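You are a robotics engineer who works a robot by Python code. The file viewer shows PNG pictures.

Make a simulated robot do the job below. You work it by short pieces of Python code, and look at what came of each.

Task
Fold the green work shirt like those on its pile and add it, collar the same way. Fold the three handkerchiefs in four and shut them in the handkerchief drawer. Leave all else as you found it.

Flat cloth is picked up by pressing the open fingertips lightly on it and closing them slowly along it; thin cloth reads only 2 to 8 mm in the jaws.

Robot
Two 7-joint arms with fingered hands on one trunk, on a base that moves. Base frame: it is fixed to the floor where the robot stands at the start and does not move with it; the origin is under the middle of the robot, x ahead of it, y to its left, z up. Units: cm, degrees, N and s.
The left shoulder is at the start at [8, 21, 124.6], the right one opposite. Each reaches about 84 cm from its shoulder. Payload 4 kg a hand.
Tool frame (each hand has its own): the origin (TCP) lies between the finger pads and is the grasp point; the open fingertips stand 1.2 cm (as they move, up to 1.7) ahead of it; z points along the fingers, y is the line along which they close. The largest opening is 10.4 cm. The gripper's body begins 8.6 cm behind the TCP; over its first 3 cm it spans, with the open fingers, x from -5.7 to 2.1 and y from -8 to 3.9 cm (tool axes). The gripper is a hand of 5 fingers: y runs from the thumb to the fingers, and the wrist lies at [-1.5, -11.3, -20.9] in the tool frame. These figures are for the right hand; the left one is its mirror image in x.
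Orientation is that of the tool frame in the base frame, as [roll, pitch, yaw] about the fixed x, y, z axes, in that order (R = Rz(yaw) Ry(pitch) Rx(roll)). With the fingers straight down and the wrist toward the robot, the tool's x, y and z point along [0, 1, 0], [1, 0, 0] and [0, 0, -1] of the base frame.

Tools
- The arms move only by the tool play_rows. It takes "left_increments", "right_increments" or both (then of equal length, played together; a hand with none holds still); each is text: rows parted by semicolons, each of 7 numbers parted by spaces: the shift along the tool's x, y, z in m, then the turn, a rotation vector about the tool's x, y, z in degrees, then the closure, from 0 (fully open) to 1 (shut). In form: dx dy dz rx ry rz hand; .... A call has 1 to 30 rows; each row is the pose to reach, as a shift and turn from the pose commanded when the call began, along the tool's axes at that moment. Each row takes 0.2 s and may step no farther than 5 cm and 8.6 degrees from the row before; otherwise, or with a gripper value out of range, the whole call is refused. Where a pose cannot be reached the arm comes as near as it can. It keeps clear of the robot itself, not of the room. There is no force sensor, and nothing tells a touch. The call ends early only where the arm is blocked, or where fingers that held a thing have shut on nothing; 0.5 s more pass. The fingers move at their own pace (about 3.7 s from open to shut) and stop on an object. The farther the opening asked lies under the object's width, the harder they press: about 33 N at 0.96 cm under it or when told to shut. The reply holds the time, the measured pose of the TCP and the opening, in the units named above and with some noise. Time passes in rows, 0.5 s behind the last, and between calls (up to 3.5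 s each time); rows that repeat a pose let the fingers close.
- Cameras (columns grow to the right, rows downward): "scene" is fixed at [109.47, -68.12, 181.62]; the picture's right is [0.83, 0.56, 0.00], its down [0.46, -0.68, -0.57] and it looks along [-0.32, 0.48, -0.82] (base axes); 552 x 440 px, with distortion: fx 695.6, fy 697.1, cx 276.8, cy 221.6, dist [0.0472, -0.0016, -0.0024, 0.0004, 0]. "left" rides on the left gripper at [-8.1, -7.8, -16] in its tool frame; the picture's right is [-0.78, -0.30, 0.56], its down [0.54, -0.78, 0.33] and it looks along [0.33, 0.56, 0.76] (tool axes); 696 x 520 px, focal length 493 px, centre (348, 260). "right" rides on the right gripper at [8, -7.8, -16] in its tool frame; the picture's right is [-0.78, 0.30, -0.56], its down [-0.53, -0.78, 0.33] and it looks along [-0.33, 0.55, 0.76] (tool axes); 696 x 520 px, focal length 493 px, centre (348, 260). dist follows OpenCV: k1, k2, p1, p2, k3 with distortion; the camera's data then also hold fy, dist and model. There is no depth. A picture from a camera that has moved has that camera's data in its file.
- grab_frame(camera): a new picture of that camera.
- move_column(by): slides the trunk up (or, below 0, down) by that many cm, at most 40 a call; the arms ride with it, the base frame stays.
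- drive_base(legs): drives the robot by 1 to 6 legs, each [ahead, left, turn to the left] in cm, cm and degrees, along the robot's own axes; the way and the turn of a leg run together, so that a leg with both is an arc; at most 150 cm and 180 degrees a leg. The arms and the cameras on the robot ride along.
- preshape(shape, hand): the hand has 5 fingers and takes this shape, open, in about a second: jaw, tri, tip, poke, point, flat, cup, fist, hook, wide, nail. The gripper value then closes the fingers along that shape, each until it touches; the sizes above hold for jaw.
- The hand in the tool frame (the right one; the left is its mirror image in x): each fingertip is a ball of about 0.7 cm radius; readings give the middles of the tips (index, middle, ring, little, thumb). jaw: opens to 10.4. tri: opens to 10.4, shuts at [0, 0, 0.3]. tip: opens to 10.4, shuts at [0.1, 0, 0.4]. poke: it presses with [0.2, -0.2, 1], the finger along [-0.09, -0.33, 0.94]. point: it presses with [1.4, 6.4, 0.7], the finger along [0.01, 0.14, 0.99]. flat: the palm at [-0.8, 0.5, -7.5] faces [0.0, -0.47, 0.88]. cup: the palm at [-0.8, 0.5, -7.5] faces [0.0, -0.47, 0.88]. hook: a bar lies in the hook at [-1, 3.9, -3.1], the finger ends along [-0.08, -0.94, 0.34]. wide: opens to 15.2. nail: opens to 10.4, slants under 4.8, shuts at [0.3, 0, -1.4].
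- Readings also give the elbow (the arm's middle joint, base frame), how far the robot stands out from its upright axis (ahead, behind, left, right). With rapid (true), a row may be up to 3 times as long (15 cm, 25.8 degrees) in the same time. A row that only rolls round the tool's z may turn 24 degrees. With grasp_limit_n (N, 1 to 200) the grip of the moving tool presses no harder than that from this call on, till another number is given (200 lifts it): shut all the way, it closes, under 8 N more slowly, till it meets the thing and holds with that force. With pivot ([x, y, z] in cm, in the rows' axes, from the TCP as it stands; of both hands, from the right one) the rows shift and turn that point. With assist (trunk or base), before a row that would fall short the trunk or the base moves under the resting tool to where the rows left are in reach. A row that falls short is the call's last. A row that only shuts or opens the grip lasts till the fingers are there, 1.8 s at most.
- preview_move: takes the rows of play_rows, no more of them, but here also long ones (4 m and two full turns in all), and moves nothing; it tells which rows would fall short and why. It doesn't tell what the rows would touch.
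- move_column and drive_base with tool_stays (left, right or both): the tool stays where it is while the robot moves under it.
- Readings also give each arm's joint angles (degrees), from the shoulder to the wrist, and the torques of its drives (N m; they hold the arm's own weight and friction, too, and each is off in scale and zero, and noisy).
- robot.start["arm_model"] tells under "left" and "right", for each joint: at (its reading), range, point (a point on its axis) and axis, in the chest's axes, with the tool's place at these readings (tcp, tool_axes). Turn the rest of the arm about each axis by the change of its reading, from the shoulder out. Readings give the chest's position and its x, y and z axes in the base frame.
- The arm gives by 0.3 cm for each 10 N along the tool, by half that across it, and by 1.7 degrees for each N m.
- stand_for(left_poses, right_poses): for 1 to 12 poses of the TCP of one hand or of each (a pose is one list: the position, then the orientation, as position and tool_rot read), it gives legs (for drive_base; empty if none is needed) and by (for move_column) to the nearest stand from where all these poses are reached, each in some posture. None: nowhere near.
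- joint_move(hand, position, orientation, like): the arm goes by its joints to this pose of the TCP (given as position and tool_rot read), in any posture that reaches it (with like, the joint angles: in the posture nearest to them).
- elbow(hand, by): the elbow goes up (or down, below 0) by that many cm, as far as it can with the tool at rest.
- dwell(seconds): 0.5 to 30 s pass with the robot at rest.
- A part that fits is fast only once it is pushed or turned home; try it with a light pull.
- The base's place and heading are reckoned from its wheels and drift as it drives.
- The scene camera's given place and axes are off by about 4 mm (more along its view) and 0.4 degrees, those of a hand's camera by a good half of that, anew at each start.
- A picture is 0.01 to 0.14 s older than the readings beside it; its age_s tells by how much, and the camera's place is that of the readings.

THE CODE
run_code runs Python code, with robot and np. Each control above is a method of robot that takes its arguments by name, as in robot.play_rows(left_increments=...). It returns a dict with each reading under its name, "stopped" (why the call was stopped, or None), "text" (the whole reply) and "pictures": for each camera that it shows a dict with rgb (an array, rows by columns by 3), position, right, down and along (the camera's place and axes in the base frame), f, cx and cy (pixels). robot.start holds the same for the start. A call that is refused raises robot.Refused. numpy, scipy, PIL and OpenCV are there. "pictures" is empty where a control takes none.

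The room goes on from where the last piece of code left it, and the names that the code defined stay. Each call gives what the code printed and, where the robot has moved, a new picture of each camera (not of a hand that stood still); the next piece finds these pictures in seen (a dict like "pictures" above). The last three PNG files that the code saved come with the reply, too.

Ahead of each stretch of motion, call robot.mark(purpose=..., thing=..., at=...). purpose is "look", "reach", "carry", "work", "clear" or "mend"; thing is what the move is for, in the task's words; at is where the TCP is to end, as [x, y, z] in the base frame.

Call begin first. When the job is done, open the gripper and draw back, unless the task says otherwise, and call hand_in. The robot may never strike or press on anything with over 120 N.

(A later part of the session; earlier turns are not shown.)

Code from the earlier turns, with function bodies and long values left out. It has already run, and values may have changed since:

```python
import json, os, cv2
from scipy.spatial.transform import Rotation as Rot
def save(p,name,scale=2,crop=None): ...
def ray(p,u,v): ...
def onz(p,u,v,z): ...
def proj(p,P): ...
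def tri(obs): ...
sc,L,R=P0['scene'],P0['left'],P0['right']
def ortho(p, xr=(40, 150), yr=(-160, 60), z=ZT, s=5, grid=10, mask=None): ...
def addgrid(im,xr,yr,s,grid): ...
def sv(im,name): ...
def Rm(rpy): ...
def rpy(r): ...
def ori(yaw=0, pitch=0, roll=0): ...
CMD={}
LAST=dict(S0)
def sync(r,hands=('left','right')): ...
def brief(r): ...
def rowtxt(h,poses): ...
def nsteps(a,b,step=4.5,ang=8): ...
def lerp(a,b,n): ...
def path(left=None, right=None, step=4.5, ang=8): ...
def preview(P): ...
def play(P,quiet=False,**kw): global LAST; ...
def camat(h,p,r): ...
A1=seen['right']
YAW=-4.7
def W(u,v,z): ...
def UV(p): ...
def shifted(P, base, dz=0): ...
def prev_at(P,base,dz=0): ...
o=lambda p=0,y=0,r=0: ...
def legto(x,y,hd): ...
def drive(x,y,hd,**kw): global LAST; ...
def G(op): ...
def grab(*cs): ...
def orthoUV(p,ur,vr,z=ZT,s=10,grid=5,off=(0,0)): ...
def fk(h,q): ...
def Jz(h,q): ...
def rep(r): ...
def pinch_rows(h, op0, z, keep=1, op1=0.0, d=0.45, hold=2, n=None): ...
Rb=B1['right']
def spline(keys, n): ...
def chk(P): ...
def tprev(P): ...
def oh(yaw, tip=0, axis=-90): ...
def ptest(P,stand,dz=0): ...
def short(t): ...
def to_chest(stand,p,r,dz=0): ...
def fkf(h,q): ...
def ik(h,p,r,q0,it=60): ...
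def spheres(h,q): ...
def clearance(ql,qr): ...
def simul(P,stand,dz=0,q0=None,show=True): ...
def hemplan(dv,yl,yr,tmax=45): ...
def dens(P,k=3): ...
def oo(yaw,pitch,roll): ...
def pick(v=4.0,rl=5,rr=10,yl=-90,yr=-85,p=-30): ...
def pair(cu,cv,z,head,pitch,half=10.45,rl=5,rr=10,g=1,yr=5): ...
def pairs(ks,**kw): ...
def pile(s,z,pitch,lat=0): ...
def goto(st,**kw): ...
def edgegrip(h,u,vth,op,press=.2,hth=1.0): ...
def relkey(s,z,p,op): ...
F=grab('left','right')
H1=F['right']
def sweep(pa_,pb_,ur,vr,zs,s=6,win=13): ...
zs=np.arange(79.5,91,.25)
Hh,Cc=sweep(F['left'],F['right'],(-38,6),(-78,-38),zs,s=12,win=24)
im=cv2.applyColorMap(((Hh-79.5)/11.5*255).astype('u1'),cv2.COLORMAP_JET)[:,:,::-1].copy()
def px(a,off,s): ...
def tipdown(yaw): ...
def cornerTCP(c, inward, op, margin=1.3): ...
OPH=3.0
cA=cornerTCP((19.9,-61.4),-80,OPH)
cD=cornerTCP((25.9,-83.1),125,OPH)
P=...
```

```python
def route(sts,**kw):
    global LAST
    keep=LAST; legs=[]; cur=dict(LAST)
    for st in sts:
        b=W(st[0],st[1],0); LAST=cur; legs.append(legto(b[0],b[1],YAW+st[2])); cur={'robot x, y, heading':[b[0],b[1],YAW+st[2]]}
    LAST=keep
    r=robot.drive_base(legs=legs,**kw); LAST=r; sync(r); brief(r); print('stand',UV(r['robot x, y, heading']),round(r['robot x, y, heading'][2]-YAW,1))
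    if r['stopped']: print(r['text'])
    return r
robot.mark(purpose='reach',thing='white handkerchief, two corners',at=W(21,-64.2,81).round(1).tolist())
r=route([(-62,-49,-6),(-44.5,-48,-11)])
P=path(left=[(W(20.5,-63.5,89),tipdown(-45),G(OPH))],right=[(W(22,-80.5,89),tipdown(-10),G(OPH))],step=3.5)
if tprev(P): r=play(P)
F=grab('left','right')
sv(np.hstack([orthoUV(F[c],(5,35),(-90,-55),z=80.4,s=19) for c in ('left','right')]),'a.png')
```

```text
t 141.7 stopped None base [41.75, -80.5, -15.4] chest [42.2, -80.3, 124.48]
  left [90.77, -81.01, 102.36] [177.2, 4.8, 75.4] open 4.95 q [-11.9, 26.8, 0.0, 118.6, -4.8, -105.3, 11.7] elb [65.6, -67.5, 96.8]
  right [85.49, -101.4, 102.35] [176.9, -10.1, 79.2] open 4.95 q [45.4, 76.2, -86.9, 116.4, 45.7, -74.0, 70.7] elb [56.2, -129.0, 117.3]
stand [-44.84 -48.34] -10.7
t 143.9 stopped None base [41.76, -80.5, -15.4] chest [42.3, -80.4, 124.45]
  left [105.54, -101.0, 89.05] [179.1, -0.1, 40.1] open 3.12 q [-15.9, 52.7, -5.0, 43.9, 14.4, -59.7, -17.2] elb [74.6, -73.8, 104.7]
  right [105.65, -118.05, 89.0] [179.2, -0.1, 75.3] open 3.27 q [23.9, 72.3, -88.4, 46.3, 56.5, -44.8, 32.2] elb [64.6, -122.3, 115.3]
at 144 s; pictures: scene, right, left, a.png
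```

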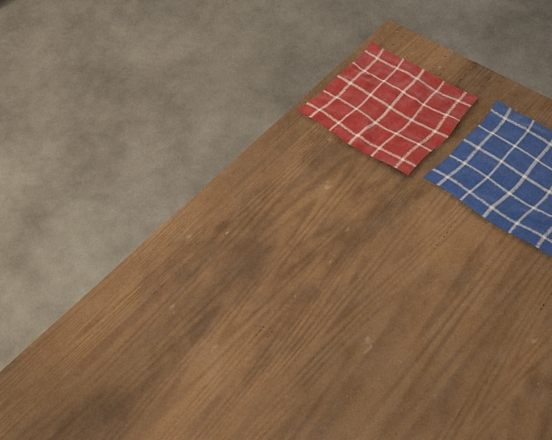

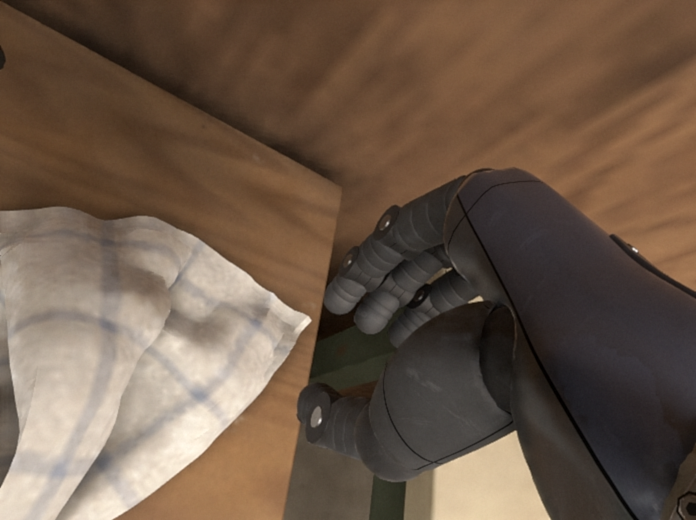

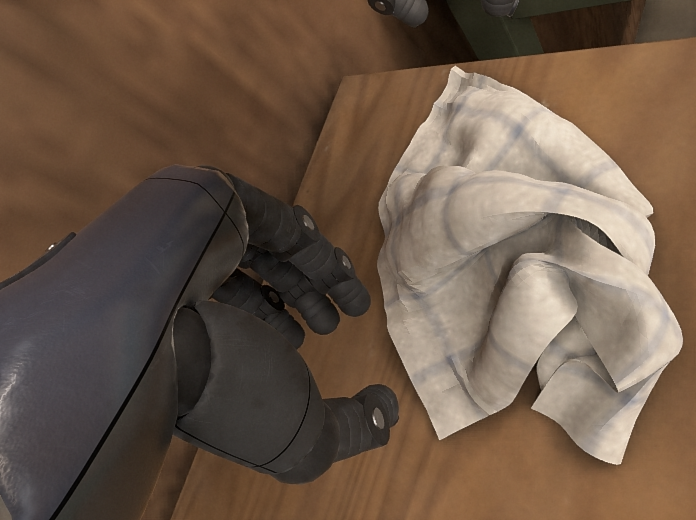

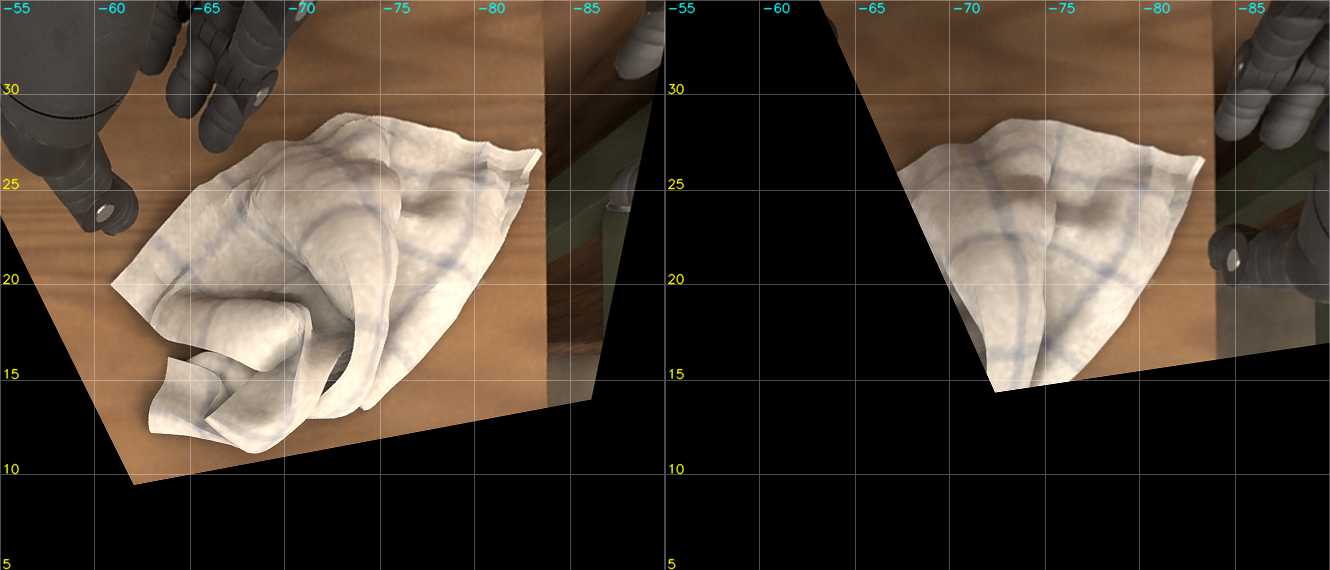

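```python
gl=(21.7,-64.4); gr=(23.7,-80.35)
P=path(left=[(W(*gl,82.5),tipdown(-45),G(OPH)),(W(*gl,80.95),tipdown(-45),G(OPH))],right=[(W(*gr,82.5),tipdown(-30),G(OPH)),(W(*gr,80.95),tipdown(-30),G(OPH))],step=1.6)
assert tprev(P)
r=play(P,quiet=True); rep(r)
zs={h:r[h+'_position'][2] for h in ('left','right')}
assert all(z>81.05 for z in zs.values())
robot.mark(purpose='carry',thing='white handkerchief, to spread it on the clear bench',at=W(-15,0,82).round(1).tolist())
P={'left':pinch_rows('left',OPH,zs['left']-.3,keep=1,d=.4),'right':pinch_rows('right',OPH,zs['right']-.3,keep=-1,d=.4)}
r=play(P,quiet=True); rep(r)
ul,vl=UV(CMD['left'][0]); ur,vr=UV(CMD['right'][0]); print(ul,vl,ur,vr)
r=play(path(left=[(W(ul-1,vl+1.5,88),tipdown(-45),1)],right=[(W(ur-1,vr+.5,88),tipdown(-25),1)],step=1.5),quiet=True); rep(r)
```

```text
left cmd z 80.95 pos [ 21.65 -64.45] 81.26 op 3.15 tq [-0.51, 13.49, 0.41, 5.43, 0.14, 0.45, -0.06] tipz [0.43, 0.36, 0.06, -1.27, 0.26]
right cmd z 80.95 pos [ 23.66 -80.37] 81.22 op 3.27 tq [-0.22, 17.0, 0.75, 0.58, -0.28, 0.31, -0.08] tipz [0.47, 0.38, 0.02, -1.26, 0.2]
time: 149.8
left_position: [107.58, -103.16, 81.33]
left_tool_rot: [178.7, 0.0, 40.1]
left_opening: 0.09
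left_shape: jaw
left_fingertips: [[-0.68, 1.32, 0.52], [1.13, 0.13, -0.03], [2.75, 0.3, 0.1], [4.22, 0.46, -1.22], [-0.34, 0.33, -0.1]]
left_joint angles: [-18.2, 63.1, -2.9, 9.7, 19.0, -36.4, -25.5]
left_joint torques: [-0.2, 14.74, 0.24, 6.74, 0.06, 0.48, 0.04]
left_elbow: [76.7, -76.4, 109.2]
right_position: [106.55, -117.32, 81.27]
right_tool_rot: [178.7, -0.1, 55.5]
right_opening: 0.0
right_shape: jaw
right_fingertips: [[0.64, 0.55, 0.6], [-1.07, 0.17, 0.42], [-2.66, 0.0, -0.09], [-4.19, 0.24, -1.18], [-0.11, 0.36, 0.22]]
right_joint angles: [9.9, 66.6, -91.6, 28.5, 44.2, -43.1, 60.5]
right_joint torques: [0.2, 19.05, 1.13, 1.4, -0.52, 0.34, 0.07]
right_elbow: [67.8, -116.2, 112.7]
left joints allow a turn about the tool's z of: [0.0, -40.0]
right joints allow a turn about the tool's z of: [20.0, -20.0]
trunk travel left (down, up): [-62.0, 22.0]
robot x, y, heading: [41.76, -80.5, -15.4]
stands out: [76.0, 27.0, 29.0, 34.0]
chest position: [42.2, -80.34, 124.52]
chest axes: [[0.9627, -0.2704, -0.0034], [0.2704, 0.9628, 0.0006], [0.0031, -0.0015, 1.0]]
stopped in row 10 (right hand): the held thing left the tool; the commanded pose is now the measured one
left cmd z 80.96 pos [ 22.63 -65.53] 81.33 op 0.09 tq [-0.2, 14.74, 0.24, 6.74, 0.06, 0.48, 0.04] tipz [0.52, -0.03, 0.1, -1.22, -0.1]
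right cmd z 80.92 pos [ 22.76 -79.72] 81.27 op 0.0 tq [0.2, 19.05, 1.13, 1.4, -0.52, 0.34, 0.07] tipz [0.6, 0.42, -0.09, -1.18, 0.22]
22.55 -65.25 22.66 -79.75
left cmd z 88.00 pos [ 21.48 -63.89] 88.36 op 0.09 tq [-0.4, 15.69, 0.79, 6.95, 0.23, 0.81, 0.0] tipz [0.52, -0.03, 0.1, -1.22, -0.1]
right cmd z 88.00 pos [ 21.62 -79.26] 88.32 op 0.0 tq [-0.47, 19.15, 2.72, 1.12, -0.47, 0.44, -0.03] tipz [0.33, 0.43, 0.0, -1.18, 0.05]
at 151 s; pictures: scene, right, left
```

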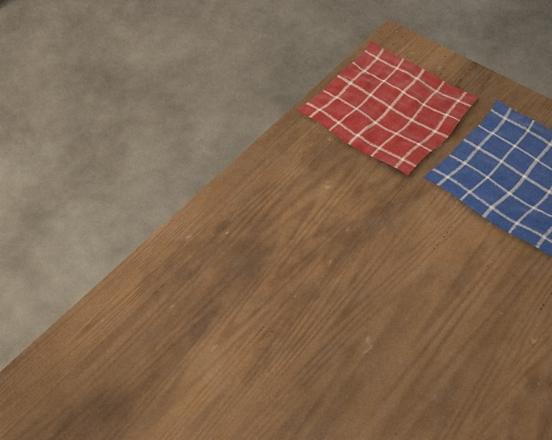

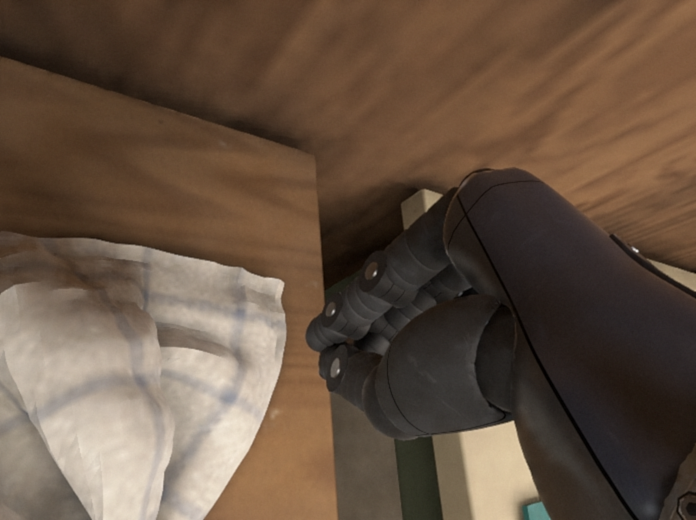

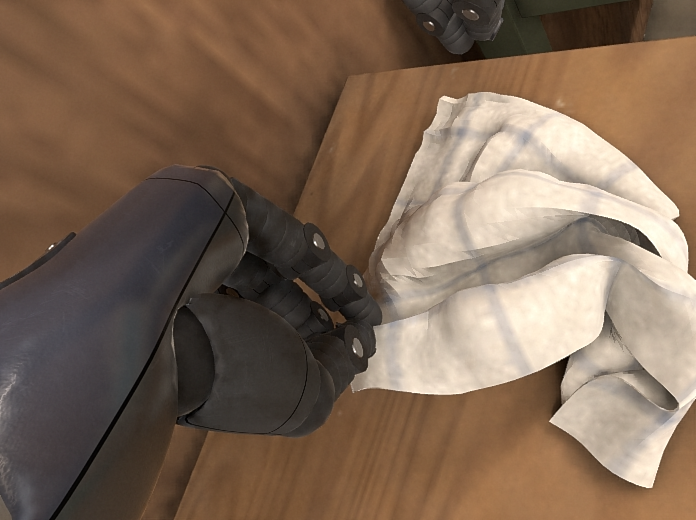

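```python
def play(P,quiet=False,**kw):
    global LAST
    n=len(next(iter(P.values()))); k=int(np.ceil(n/30)); m=int(np.ceil(n/k))
    for i in range(0,n,m):
        r=robot.play_rows(**{h+'_increments':rowtxt(h,P[h][i:i+m]) for h in P},**kw); LAST=r
        bad=False
        for h in P:
            p,rr,g=P[h][i:i+m][-1]; CMD[h]=[np.array(p,float),rr,g]
            e=np.linalg.norm(np.array(r[h+'_position'])-CMD[h][0])
            if e>1.2: print('!! off',h,round(e,2)); bad=True
        if r['stopped'] or bad:
            print('STOPPED:',r['stopped'],'|',r['text'].split('\n')[-1]); brief(r); sync(r,tuple(P)); return r
    if not quiet: brief(r)
    return r
sync(LAST)
F=dict(seen)
X,e=tri([(F['left'],440,97),(F['right'],283,279)]); print(UV(X),X[2],e)
X,e=tri([(F['left'],484,92),(F['right'],283,340)]); print(UV(X),X[2],e)
sv(np.hstack([orthoUV(F[c],(5,35),(-90,-55),z=80.4,s=19) for c in ('left','right')]),'a.png')
```

```text
[ 27.3  -80.67] 81.09 [0.12 0.12]
[ 23.45 -79.81] 82.55 [0.15 0.15]
at 151 s; pictures: a.png
```

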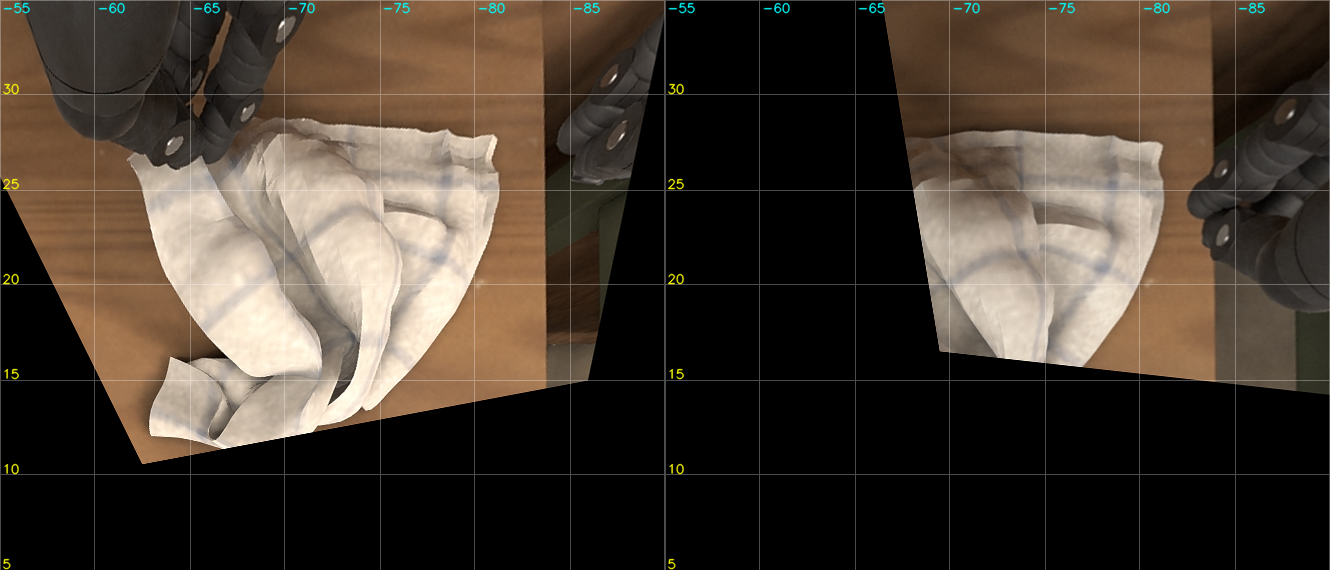

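```python
robot.mark(purpose='mend',thing='white handkerchief, second corner',at=W(23,-77.6,81).round(1).tolist())
gr=(23.0,-77.6)
c=tuple(CMD['right'])
P={'right':lerp(c,(W(*gr,85),tipdown(0),G(5)),9)}
P['right']+=lerp(P['right'][-1],(W(*gr,80.85),tipdown(0),G(5)),3)
print([(round(float(e),1),c_) for e,c_ in simul({'right':P['right'][::3]},(-44.84,-48.34,-10.7),show=False)])
assert tprev(P)
r=play(P,quiet=True); rep(r)
D=grab('left','right'); sv(np.hstack([D['left']['rgb'],D['right']['rgb']]),'a.png')
z0=r['right_position'][2]
r=play({'right':pinch_rows('right',5,z0-.35,keep=-.5,op1=1.4,d=.36,hold=0)},quiet=True); rep(r)
D=grab('left','right'); sv(np.hstack([D['left']['rgb'],D['right']['rgb']]),'b.png')
```

```text
[(0.0, (np.float64(3.1), 'cam', 'cam')), (0.0, (np.float64(2.4), 'cam', 'cam')), (0.0, (np.float64(2.2), 'cam', 'cam')), (0.0, (np.float64(3.0), 'cam', 'cam'))]
left cmd z 88.36 pos [ 21.48 -63.87] 88.41 op 0.09 tq [0.11, 15.72, 0.74, 6.89, 0.28, 0.82, -0.04] tipz [0.52, -0.03, 0.1, -1.22, -0.1]
right cmd z 80.85 pos [ 23.11 -77.61] 81.22 op 4.86 tq [-0.51, 15.04, 0.86, 0.84, -0.02, 0.12, -0.09] tipz [0.41, 0.4, 0.04, -1.19, 0.25]
left cmd z 88.36 pos [ 21.54 -63.9 ] 88.39 op 0.09 tq [-0.2, 14.83, 0.65, 7.32, 0.18, 0.74, 0.03] tipz [0.52, -0.03, 0.1, -1.22, -0.1]
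right cmd z 80.87 pos [ 22.32 -77.61] 81.08 op 1.26 tq [-0.08, 16.47, 1.22, 1.5, -0.02, 0.18, -0.06] tipz [0.28, 0.29, 0.15, -1.23, 0.14]
at 160 s; pictures: scene, right, a.png, b.png
```

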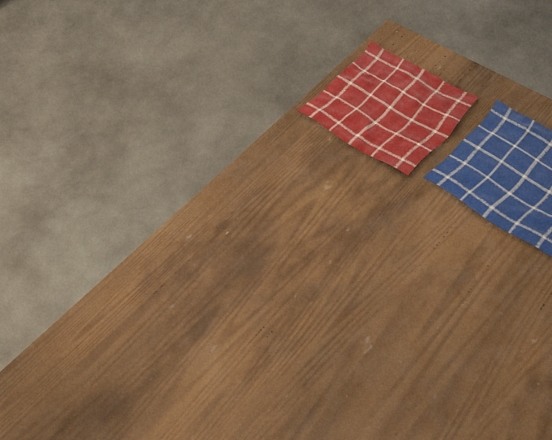

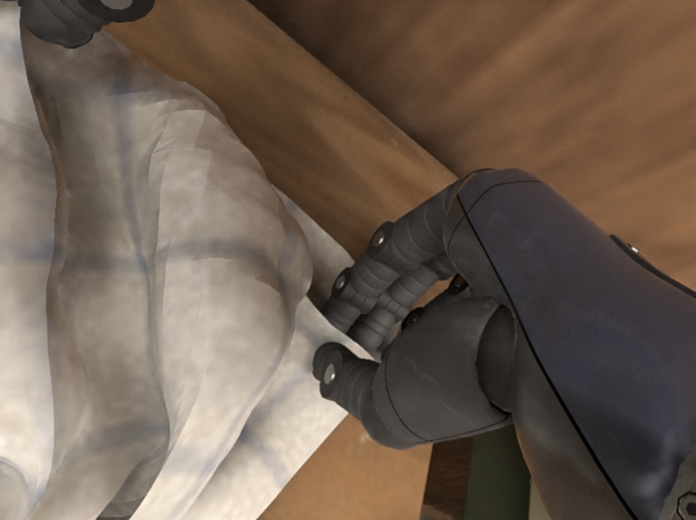

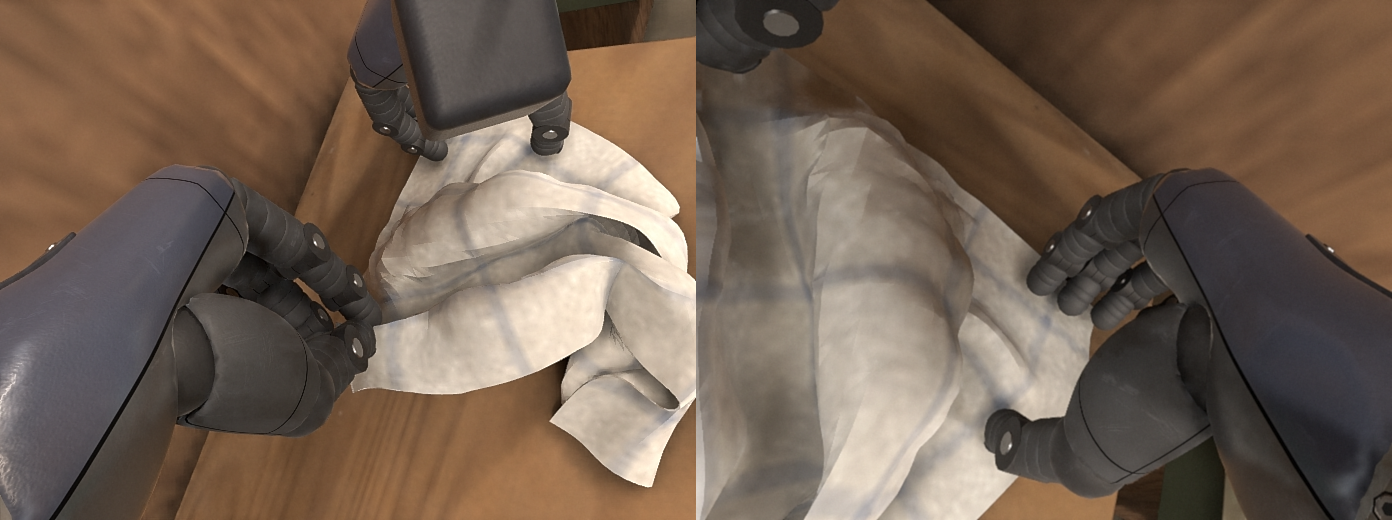

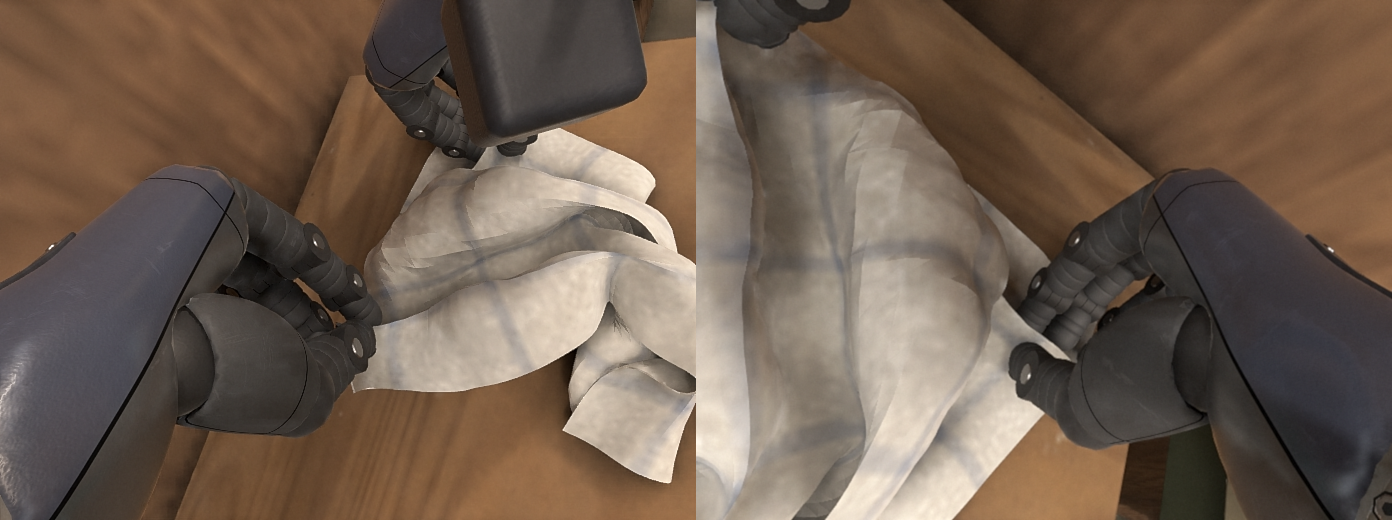

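```python
c=tuple(CMD['right'])
r=play({'right':[(c[0],c[1],G(x)) for x in (0.9,0.45,0,0)]},quiet=True); rep(r); print(r['right_fingertips'])
ur,vr=UV(CMD['right'][0])
r=play(path(left=[(W(20,-60.5,90),tipdown(-40),1)],right=[(W(ur-1,vr-.3,88),tipdown(0),1)],step=1.5),quiet=True); rep(r)
```

```text
left cmd z 88.36 pos [ 21.54 -63.87] 88.38 op 0.09 tq [0.23, 15.69, 0.65, 7.2, 0.16, 0.69, 0.03] tipz [0.52, -0.03, 0.1, -1.22, -0.1]
right cmd z 80.87 pos [ 22.32 -77.52] 81.12 op 0.63 tq [0.45, 16.27, 1.11, 1.19, -0.25, 0.24, -0.05] tipz [0.34, 0.36, 0.16, -1.21, -0.02]
[[0.37, 1.03, 0.34], [-1.18, 1.08, 0.36], [-2.65, 0.64, 0.16], [-4.18, 0.78, -1.21], [0.06, -0.31, -0.02]]
left cmd z 90.00 pos [ 20.03 -60.47] 89.99 op 0.09 tq [-0.23, 14.83, 0.8, 6.77, 0.15, 0.74, -0.02] tipz [0.52, -0.03, 0.1, -1.22, -0.22]
right cmd z 88.00 pos [ 21.16 -77.89] 88.0 op 0.27 tq [0.58, 19.24, 2.99, 2.34, -0.12, 0.64, -0.02] tipz [0.38, 0.15, 0.02, -1.19, -0.01]
at 162 s; pictures: scene, right, left
```

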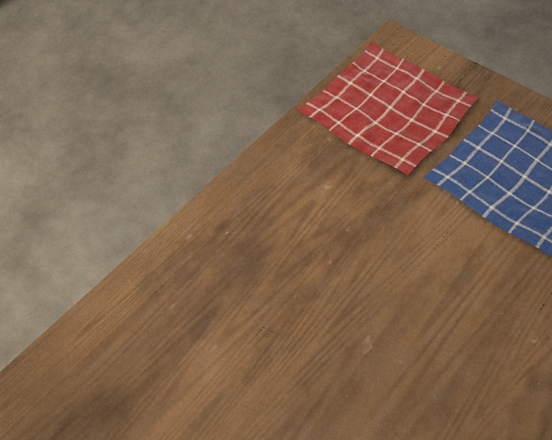

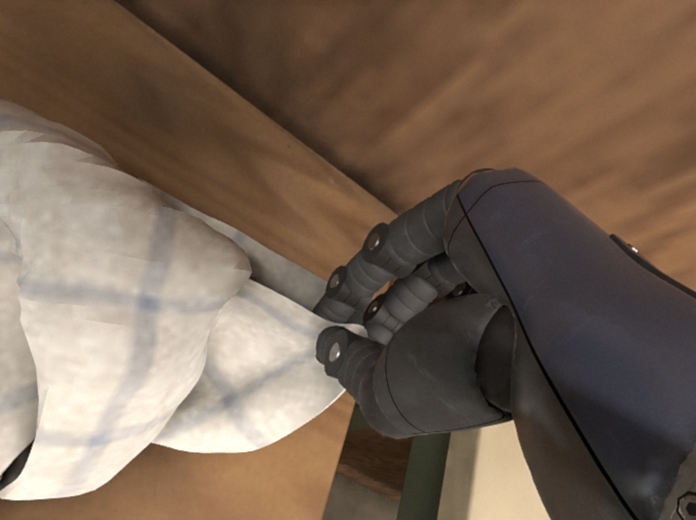

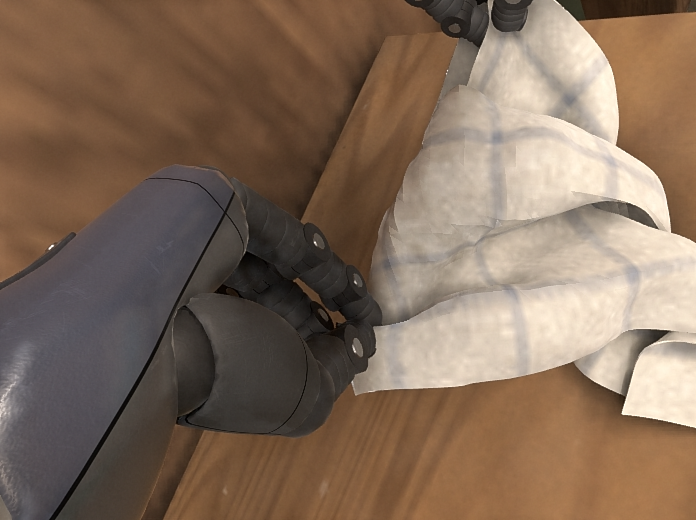

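```python
robot.mark(purpose='carry',thing='white handkerchief, to spread it on the clear bench',at=W(-22,21,82).round(1).tolist())
def pair2(cu,cv,z,head,pitch,half,yl=0,yr=0,g=1):
    a=np.radians(head); l=np.array([-np.sin(a),np.cos(a)]); ax=Rot.from_euler('z',YAW+head,degrees=True).apply([0,-1,0])
    T=Rot.from_rotvec(ax*np.radians(pitch))
    return (W(cu+half*l[0],cv+half*l[1],z),T*ori(YAW+head+yl,1),g),(W(cu-half*l[0],cv-half*l[1],z),T*ori(YAW+head+yr,1),g)
a=pair2(18,-67,100,-4,5,9.3,-40,3); b=pair2(11,-59,115,-10.7,15,9.7,-40,8)
P=path(left=[a[0],b[0]],right=[a[1],b[1]],step=3)
chk(P); assert tprev(P); r=play(P,quiet=True); rep(r)
D=grab('left','right'); sv(np.hstack([D['left']['rgb'],D['right']['rgb']]),'a.png')
r=route([(-60,21,0)]); rep(r)
```

```text
left max step 2.58 max turn 1.72 min z 92.0
right max step 2.68 max turn 1.45 min z 90.4
left cmd z 115.00 pos [ 12.83 -49.44] 114.94 op 0.09 tq [-0.18, 11.55, 0.82, 3.63, 0.08, 0.9, 0.05] tipz [0.43, -0.03, 0.11, -1.22, -0.15]
right cmd z 115.00 pos [  9.16 -68.5 ] 114.92 op 0.18 tq [0.43, 13.21, 3.8, -0.83, -0.97, 0.46, -0.02] tipz [0.49, 0.11, 0.04, -1.24, 0.05]
t 170.5 stopped None base [32.46, -9.72, -4.3] chest [32.57, -9.38, 124.49]
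  left [89.61, -4.19, 114.96] [167.2, -9.5, 46.8] open 0.06 q [-2.9, 54.6, -1.9, 97.9, 21.9, -103.6, -23.4] elb [64.9, 8.0, 105.5]
  right [88.13, -23.53, 114.95] [164.2, 2.1, 93.4] open 0.18 q [37.6, 94.5, -77.0, 103.5, 51.3, -74.9, 59.8] elb [59.5, -52.4, 126.4]
stand [-59.9   21.44] 0.4
left cmd z 114.96 pos [-3.39 31.64] 114.96 op 0.06 tq [0.09, 11.95, 0.9, 3.35, 0.09, 0.97, -0.01] tipz [0.43, -0.03, 0.11, -1.22, -0.24]
right cmd z 114.95 pos [-3.28 12.24] 114.95 op 0.18 tq [-0.16, 14.08, 3.56, -1.22, -1.04, 0.39, 0.01] tipz [0.49, 0.11, 0.04, -1.24, 0.05]
at 171 s; pictures: scene, right, left, a.png
```

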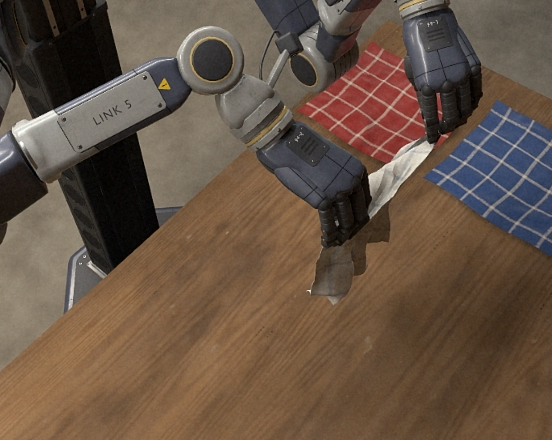

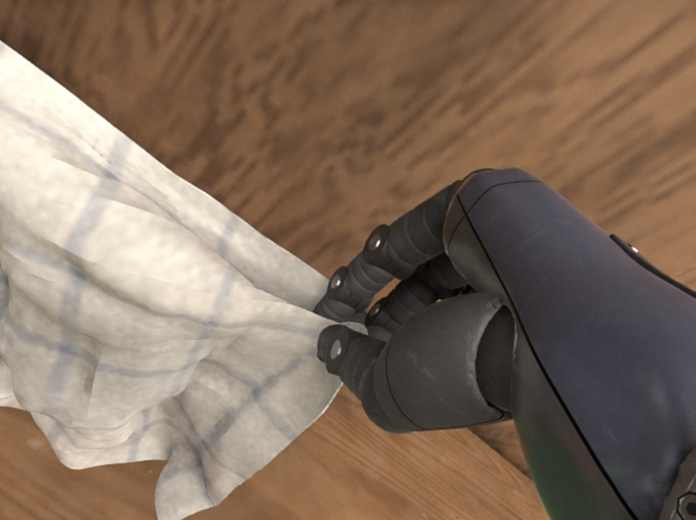

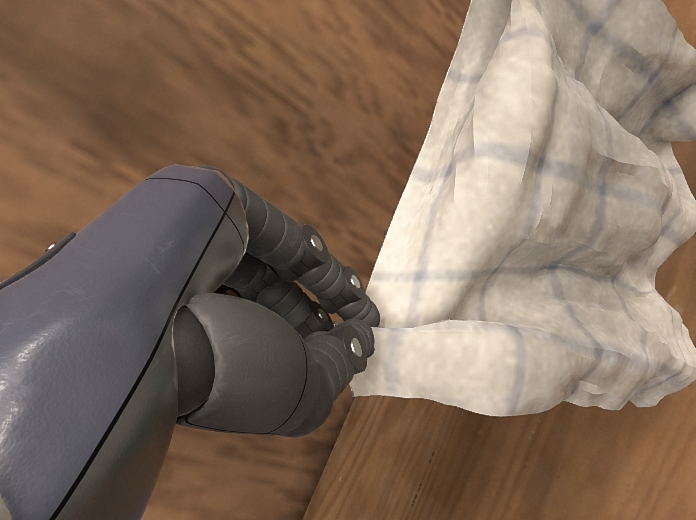

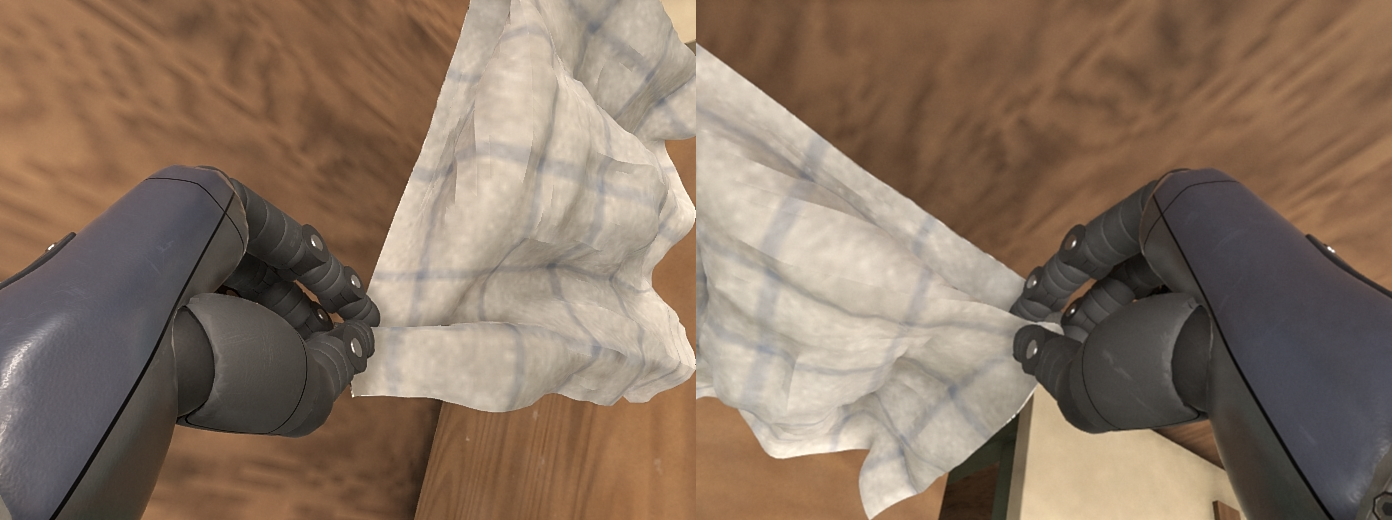

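```python
k=list(spline([(-3.3,21.9,115,15),(-15,21.6,112,12),(-25,21.5,106,10)],9))
k+=list(spline([(-25,21.5,106,10),(-22,21.5,101.5,8),(-15,21.5,96,6),(-7,21.5,89,3),(0,21.5,84,0),(4,21.5,82.3,0)],20))
pp=[pair2(x[0],x[1],x[2],0,x[3],9.7,-40,8) for x in k]
P={'left':[p[0] for p in pp],'right':[p[1] for p in pp]}
chk(P); assert tprev(P); r=play(P); rep(r)
F=grab('scene','left','right')
sv(np.hstack([orthoUV(F[c],(-30,12),(2,42),z=80.5,s=11) for c in ('scene','left','right')]),'a.png')
```

```text
left max step 2.72 max turn 0.98 min z 82.3
right max step 2.75 max turn 0.89 min z 82.3
right hand would fall short: row 9 (row 9: the arm would meet the robot's body; short by 0.4 cm and 0.0 degrees; another posture of the arm reaches the last pose; with assist the robot looks for a place from which the rows are in reach)
Traceback (most recent call last):
  File "code61", line 6, in <module>
    chk(P); assert tprev(P); r=play(P); rep(r)
                   ~~~~~^^^
AssertionError
at 171 s; pictures: scene
```

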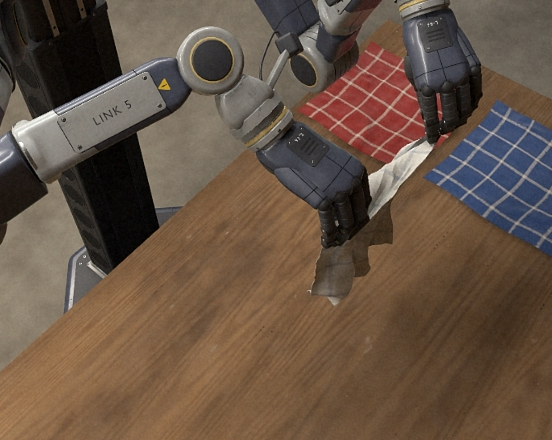

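```python
k=list(spline([(-3.3,21.9,115,15),(-13,21.6,112,11),(-21,21.5,106,7)],8))
k+=list(spline([(-21,21.5,106,7),(-18.5,21.5,101.5,6),(-12,21.5,96,4),(-4.5,21.5,89,2),(2,21.5,84,0),(5.5,21.5,82.3,0)],20))
pp=[pair2(x[0],x[1],x[2],0,x[3],9.7,-40,8) for x in k]
P={'left':[p[0] for p in pp],'right':[p[1] for p in pp]}
chk(P); assert tprev(P); r=play(P); rep(r)
F=grab('scene','left','right')
sv(np.hstack([orthoUV(F[c],(-30,12),(2,42),z=80.5,s=11) for c in ('scene','left','right')]),'a.png')
```

```text
left max step 2.6 max turn 1.22 min z 82.3
right max step 2.6 max turn 1.01 min z 82.3
t 177.1 stopped None base [32.46, -9.71, -4.3] chest [32.66, -9.39, 124.46]
  left [98.44, -5.36, 82.31] [179.0, 0.2, 45.4] open 0.06 q [1.9, 44.7, -13.4, 45.1, 32.6, -57.8, -39.5] elb [61.5, 10.6, 101.8]
  right [96.93, -24.72, 82.32] [178.8, 0.1, 93.4] open 0.15 q [20.6, 69.2, -103.4, 55.8, 47.1, -38.4, 52.3] elb [63.3, -44.6, 114.2]
left cmd z 82.30 pos [ 5.5 31.2] 82.31 op 0.06 tq [0.26, 13.24, 1.18, 7.32, 0.29, 0.52, 0.06] tipz [0.43, -0.03, 0.11, -1.22, -0.24]
right cmd z 82.30 pos [ 5.58 11.78] 82.32 op 0.15 tq [0.38, 17.31, 2.7, 1.43, -0.56, 0.48, 0.05] tipz [0.49, 0.11, -0.01, -1.16, 0.04]
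at 177 s; pictures: scene, right, left, a.png
```

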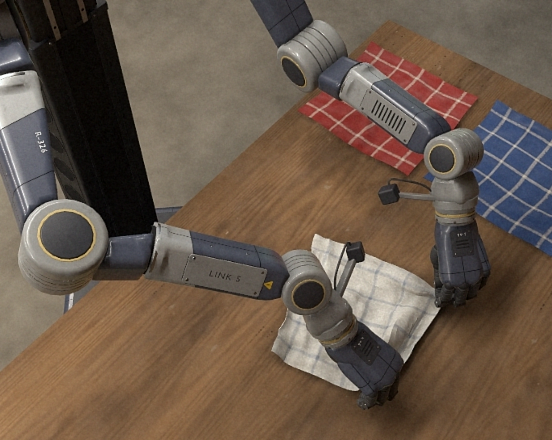

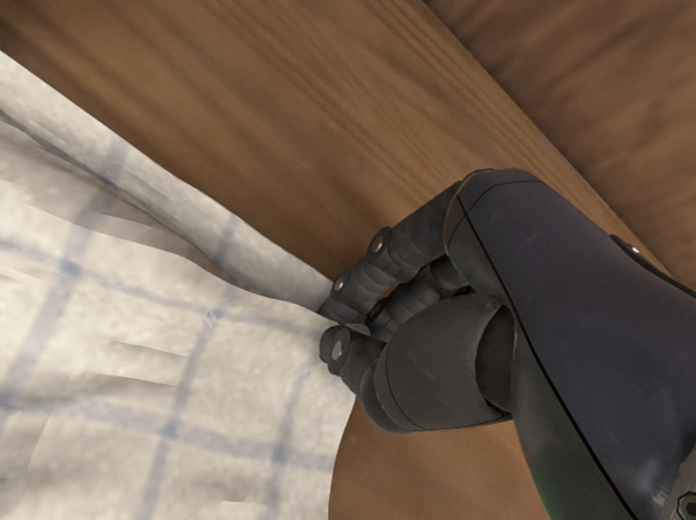

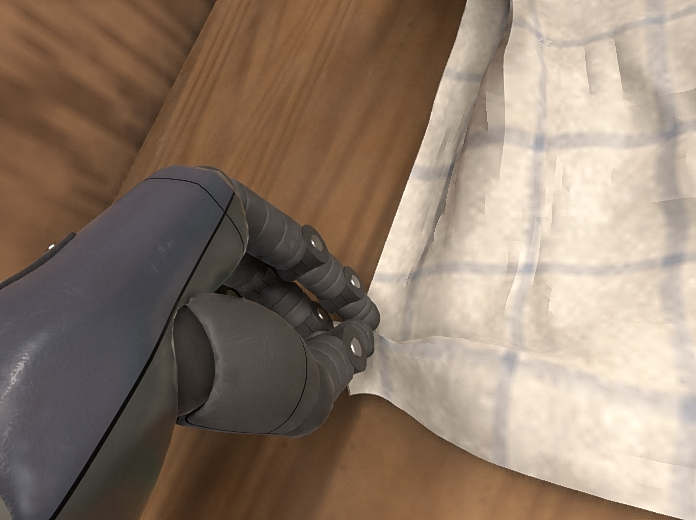

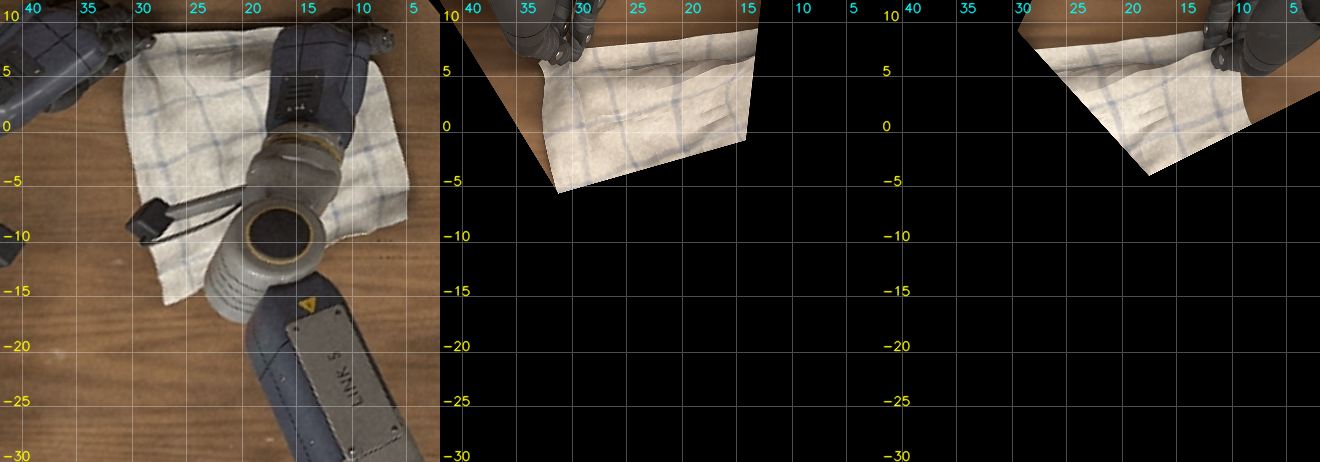

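```python
robot.mark(purpose='clear',thing='white handkerchief',at=W(-8,21,92).round(1).tolist())
def open_rows(h,op1,z,keep,n=9):
    p0,r0,_=CMD[h]; y=r0.apply([0,1,0]); y[2]=0; y/=np.linalg.norm(y); out=[]
    for k in range(1,n+1):
        op=op1*k/n; p=p0-keep*y*op/2; p[2]=p0[2]+(z-p0[2])*min(1,k/2); out.append((p,r0,G(op)))
    return out
P={'left':open_rows('left',4.5,81.6,1),'right':open_rows('right',4.5,81.6,-1)}
for h in P:
    p,r_,g=P[h][-1]; P[h]+=lerp(P[h][-1],(p+[0,0,4],r_,g),2)
P['left']+=lerp(P['left'][-1],(W(-4,35,94),tipdown(-15),G(4.5)),5); P['right']+=lerp(P['right'][-1],(W(-2,6,94),tipdown(0),G(4.5)),5)
chk(P); assert tprev(P); r=play(P)
F=grab('scene','left','right')
sv(np.hstack([orthoUV(F[c],(-25,17),(0,42),z=80.5,s=11) for c in ('scene','left','right')]),'a.png')
```

```text
left max step 2.34 max turn 5.0 min z 81.6
right max step 2.85 max turn 1.6 min z 81.6
t 180.8 stopped None base [32.45, -9.71, -4.3] chest [32.6, -9.42, 124.45]
  left [89.31, -0.81, 93.97] [179.2, 0.0, 70.7] open 4.35 q [4.4, 29.6, -13.2, 93.0, 9.9, -83.8, -3.1] elb [55.0, 11.4, 97.4]
  right [88.96, -29.91, 93.95] [178.8, 0.0, 85.2] open 4.41 q [40.4, 81.8, -101.9, 90.5, 46.1, -57.9, 65.9] elb [58.2, -53.3, 120.6]
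at 181 s; pictures: scene, right, left, a.png
```

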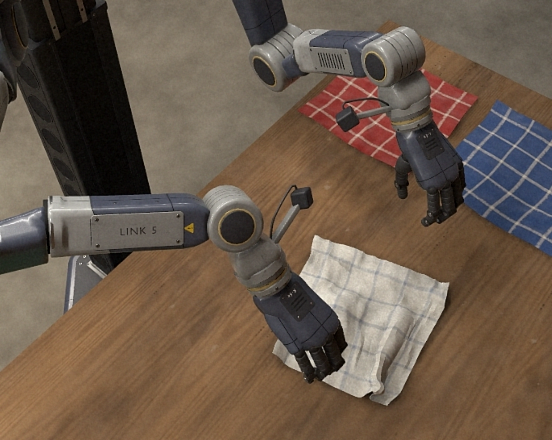

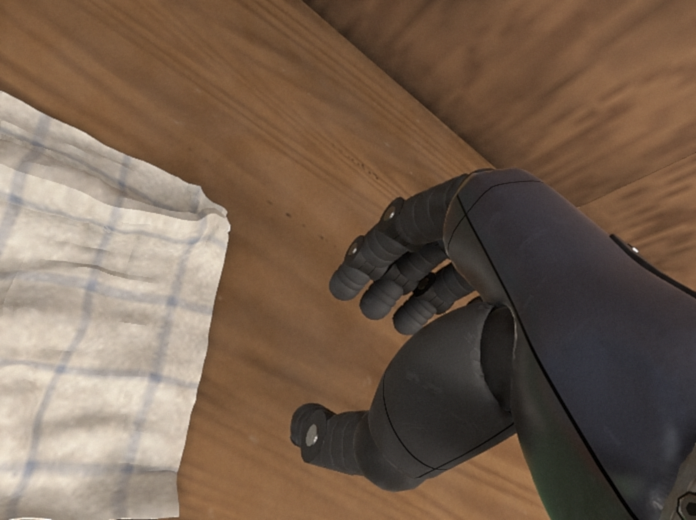

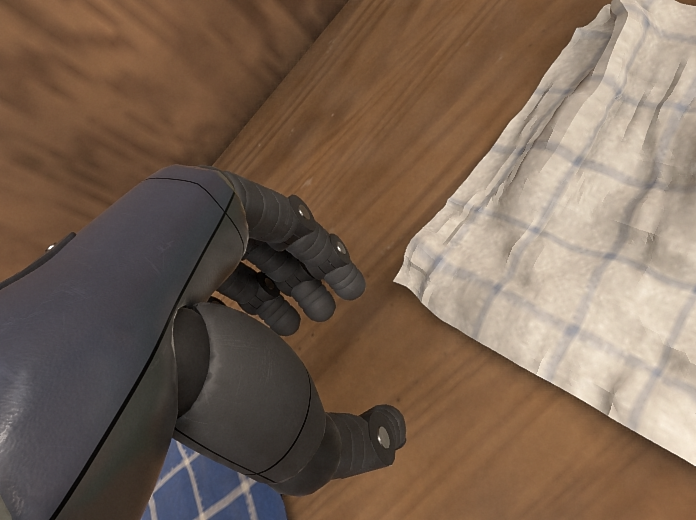

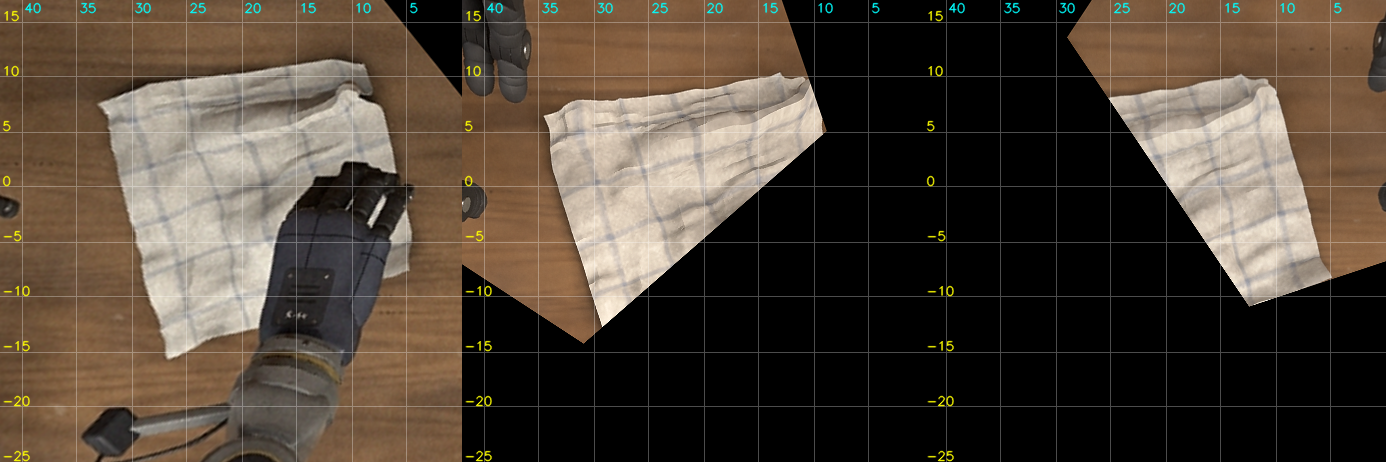

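```python
robot.mark(purpose='work',thing='white handkerchief, smooth out the pleat',at=W(7.5,14,81).round(1).tolist())
yd=15; d=np.array([np.cos(np.radians(yd)),np.sin(np.radians(yd))]); th=np.array([1.6,12.2])
def spread(op,z): c=th+d*(op+1.5)/2; return (W(*c,z),tipdown(yd),G(op))
P={'right':lerp(tuple(CMD['right']),spread(1.3,84.5),7)}
P['right']+=lerp(P['right'][-1],spread(1.3,81.0),3)
P['right']+=[spread(op,81.05) for op in np.arange(1.8,10.41,.5)]+[spread(10.4,81.05)]
assert tprev(P); r=play(P,quiet=True); rep(r)
F=grab('scene','left','right')
sv(np.hstack([orthoUV(F[c],(-22,20),(0,42),z=80.5,s=11) for c in ('scene','left','right')]),'a.png')
```

```text
left cmd z 94.00 pos [-4.03 35.03] 94.03 op 4.35 tq [0.1, 9.64, 0.79, 5.88, -0.02, 0.79, 0.01] tipz [0.4, 0.38, -0.02, -1.25, 0.34]
right cmd z 81.05 pos [ 7.39 13.73] 81.08 op 10.29 tq [-0.05, 18.96, 2.38, 0.66, -0.2, 0.6, -0.03] tipz [0.27, 0.4, -0.06, -1.69, 0.25]
at 187 s; pictures: scene, right, a.png
```

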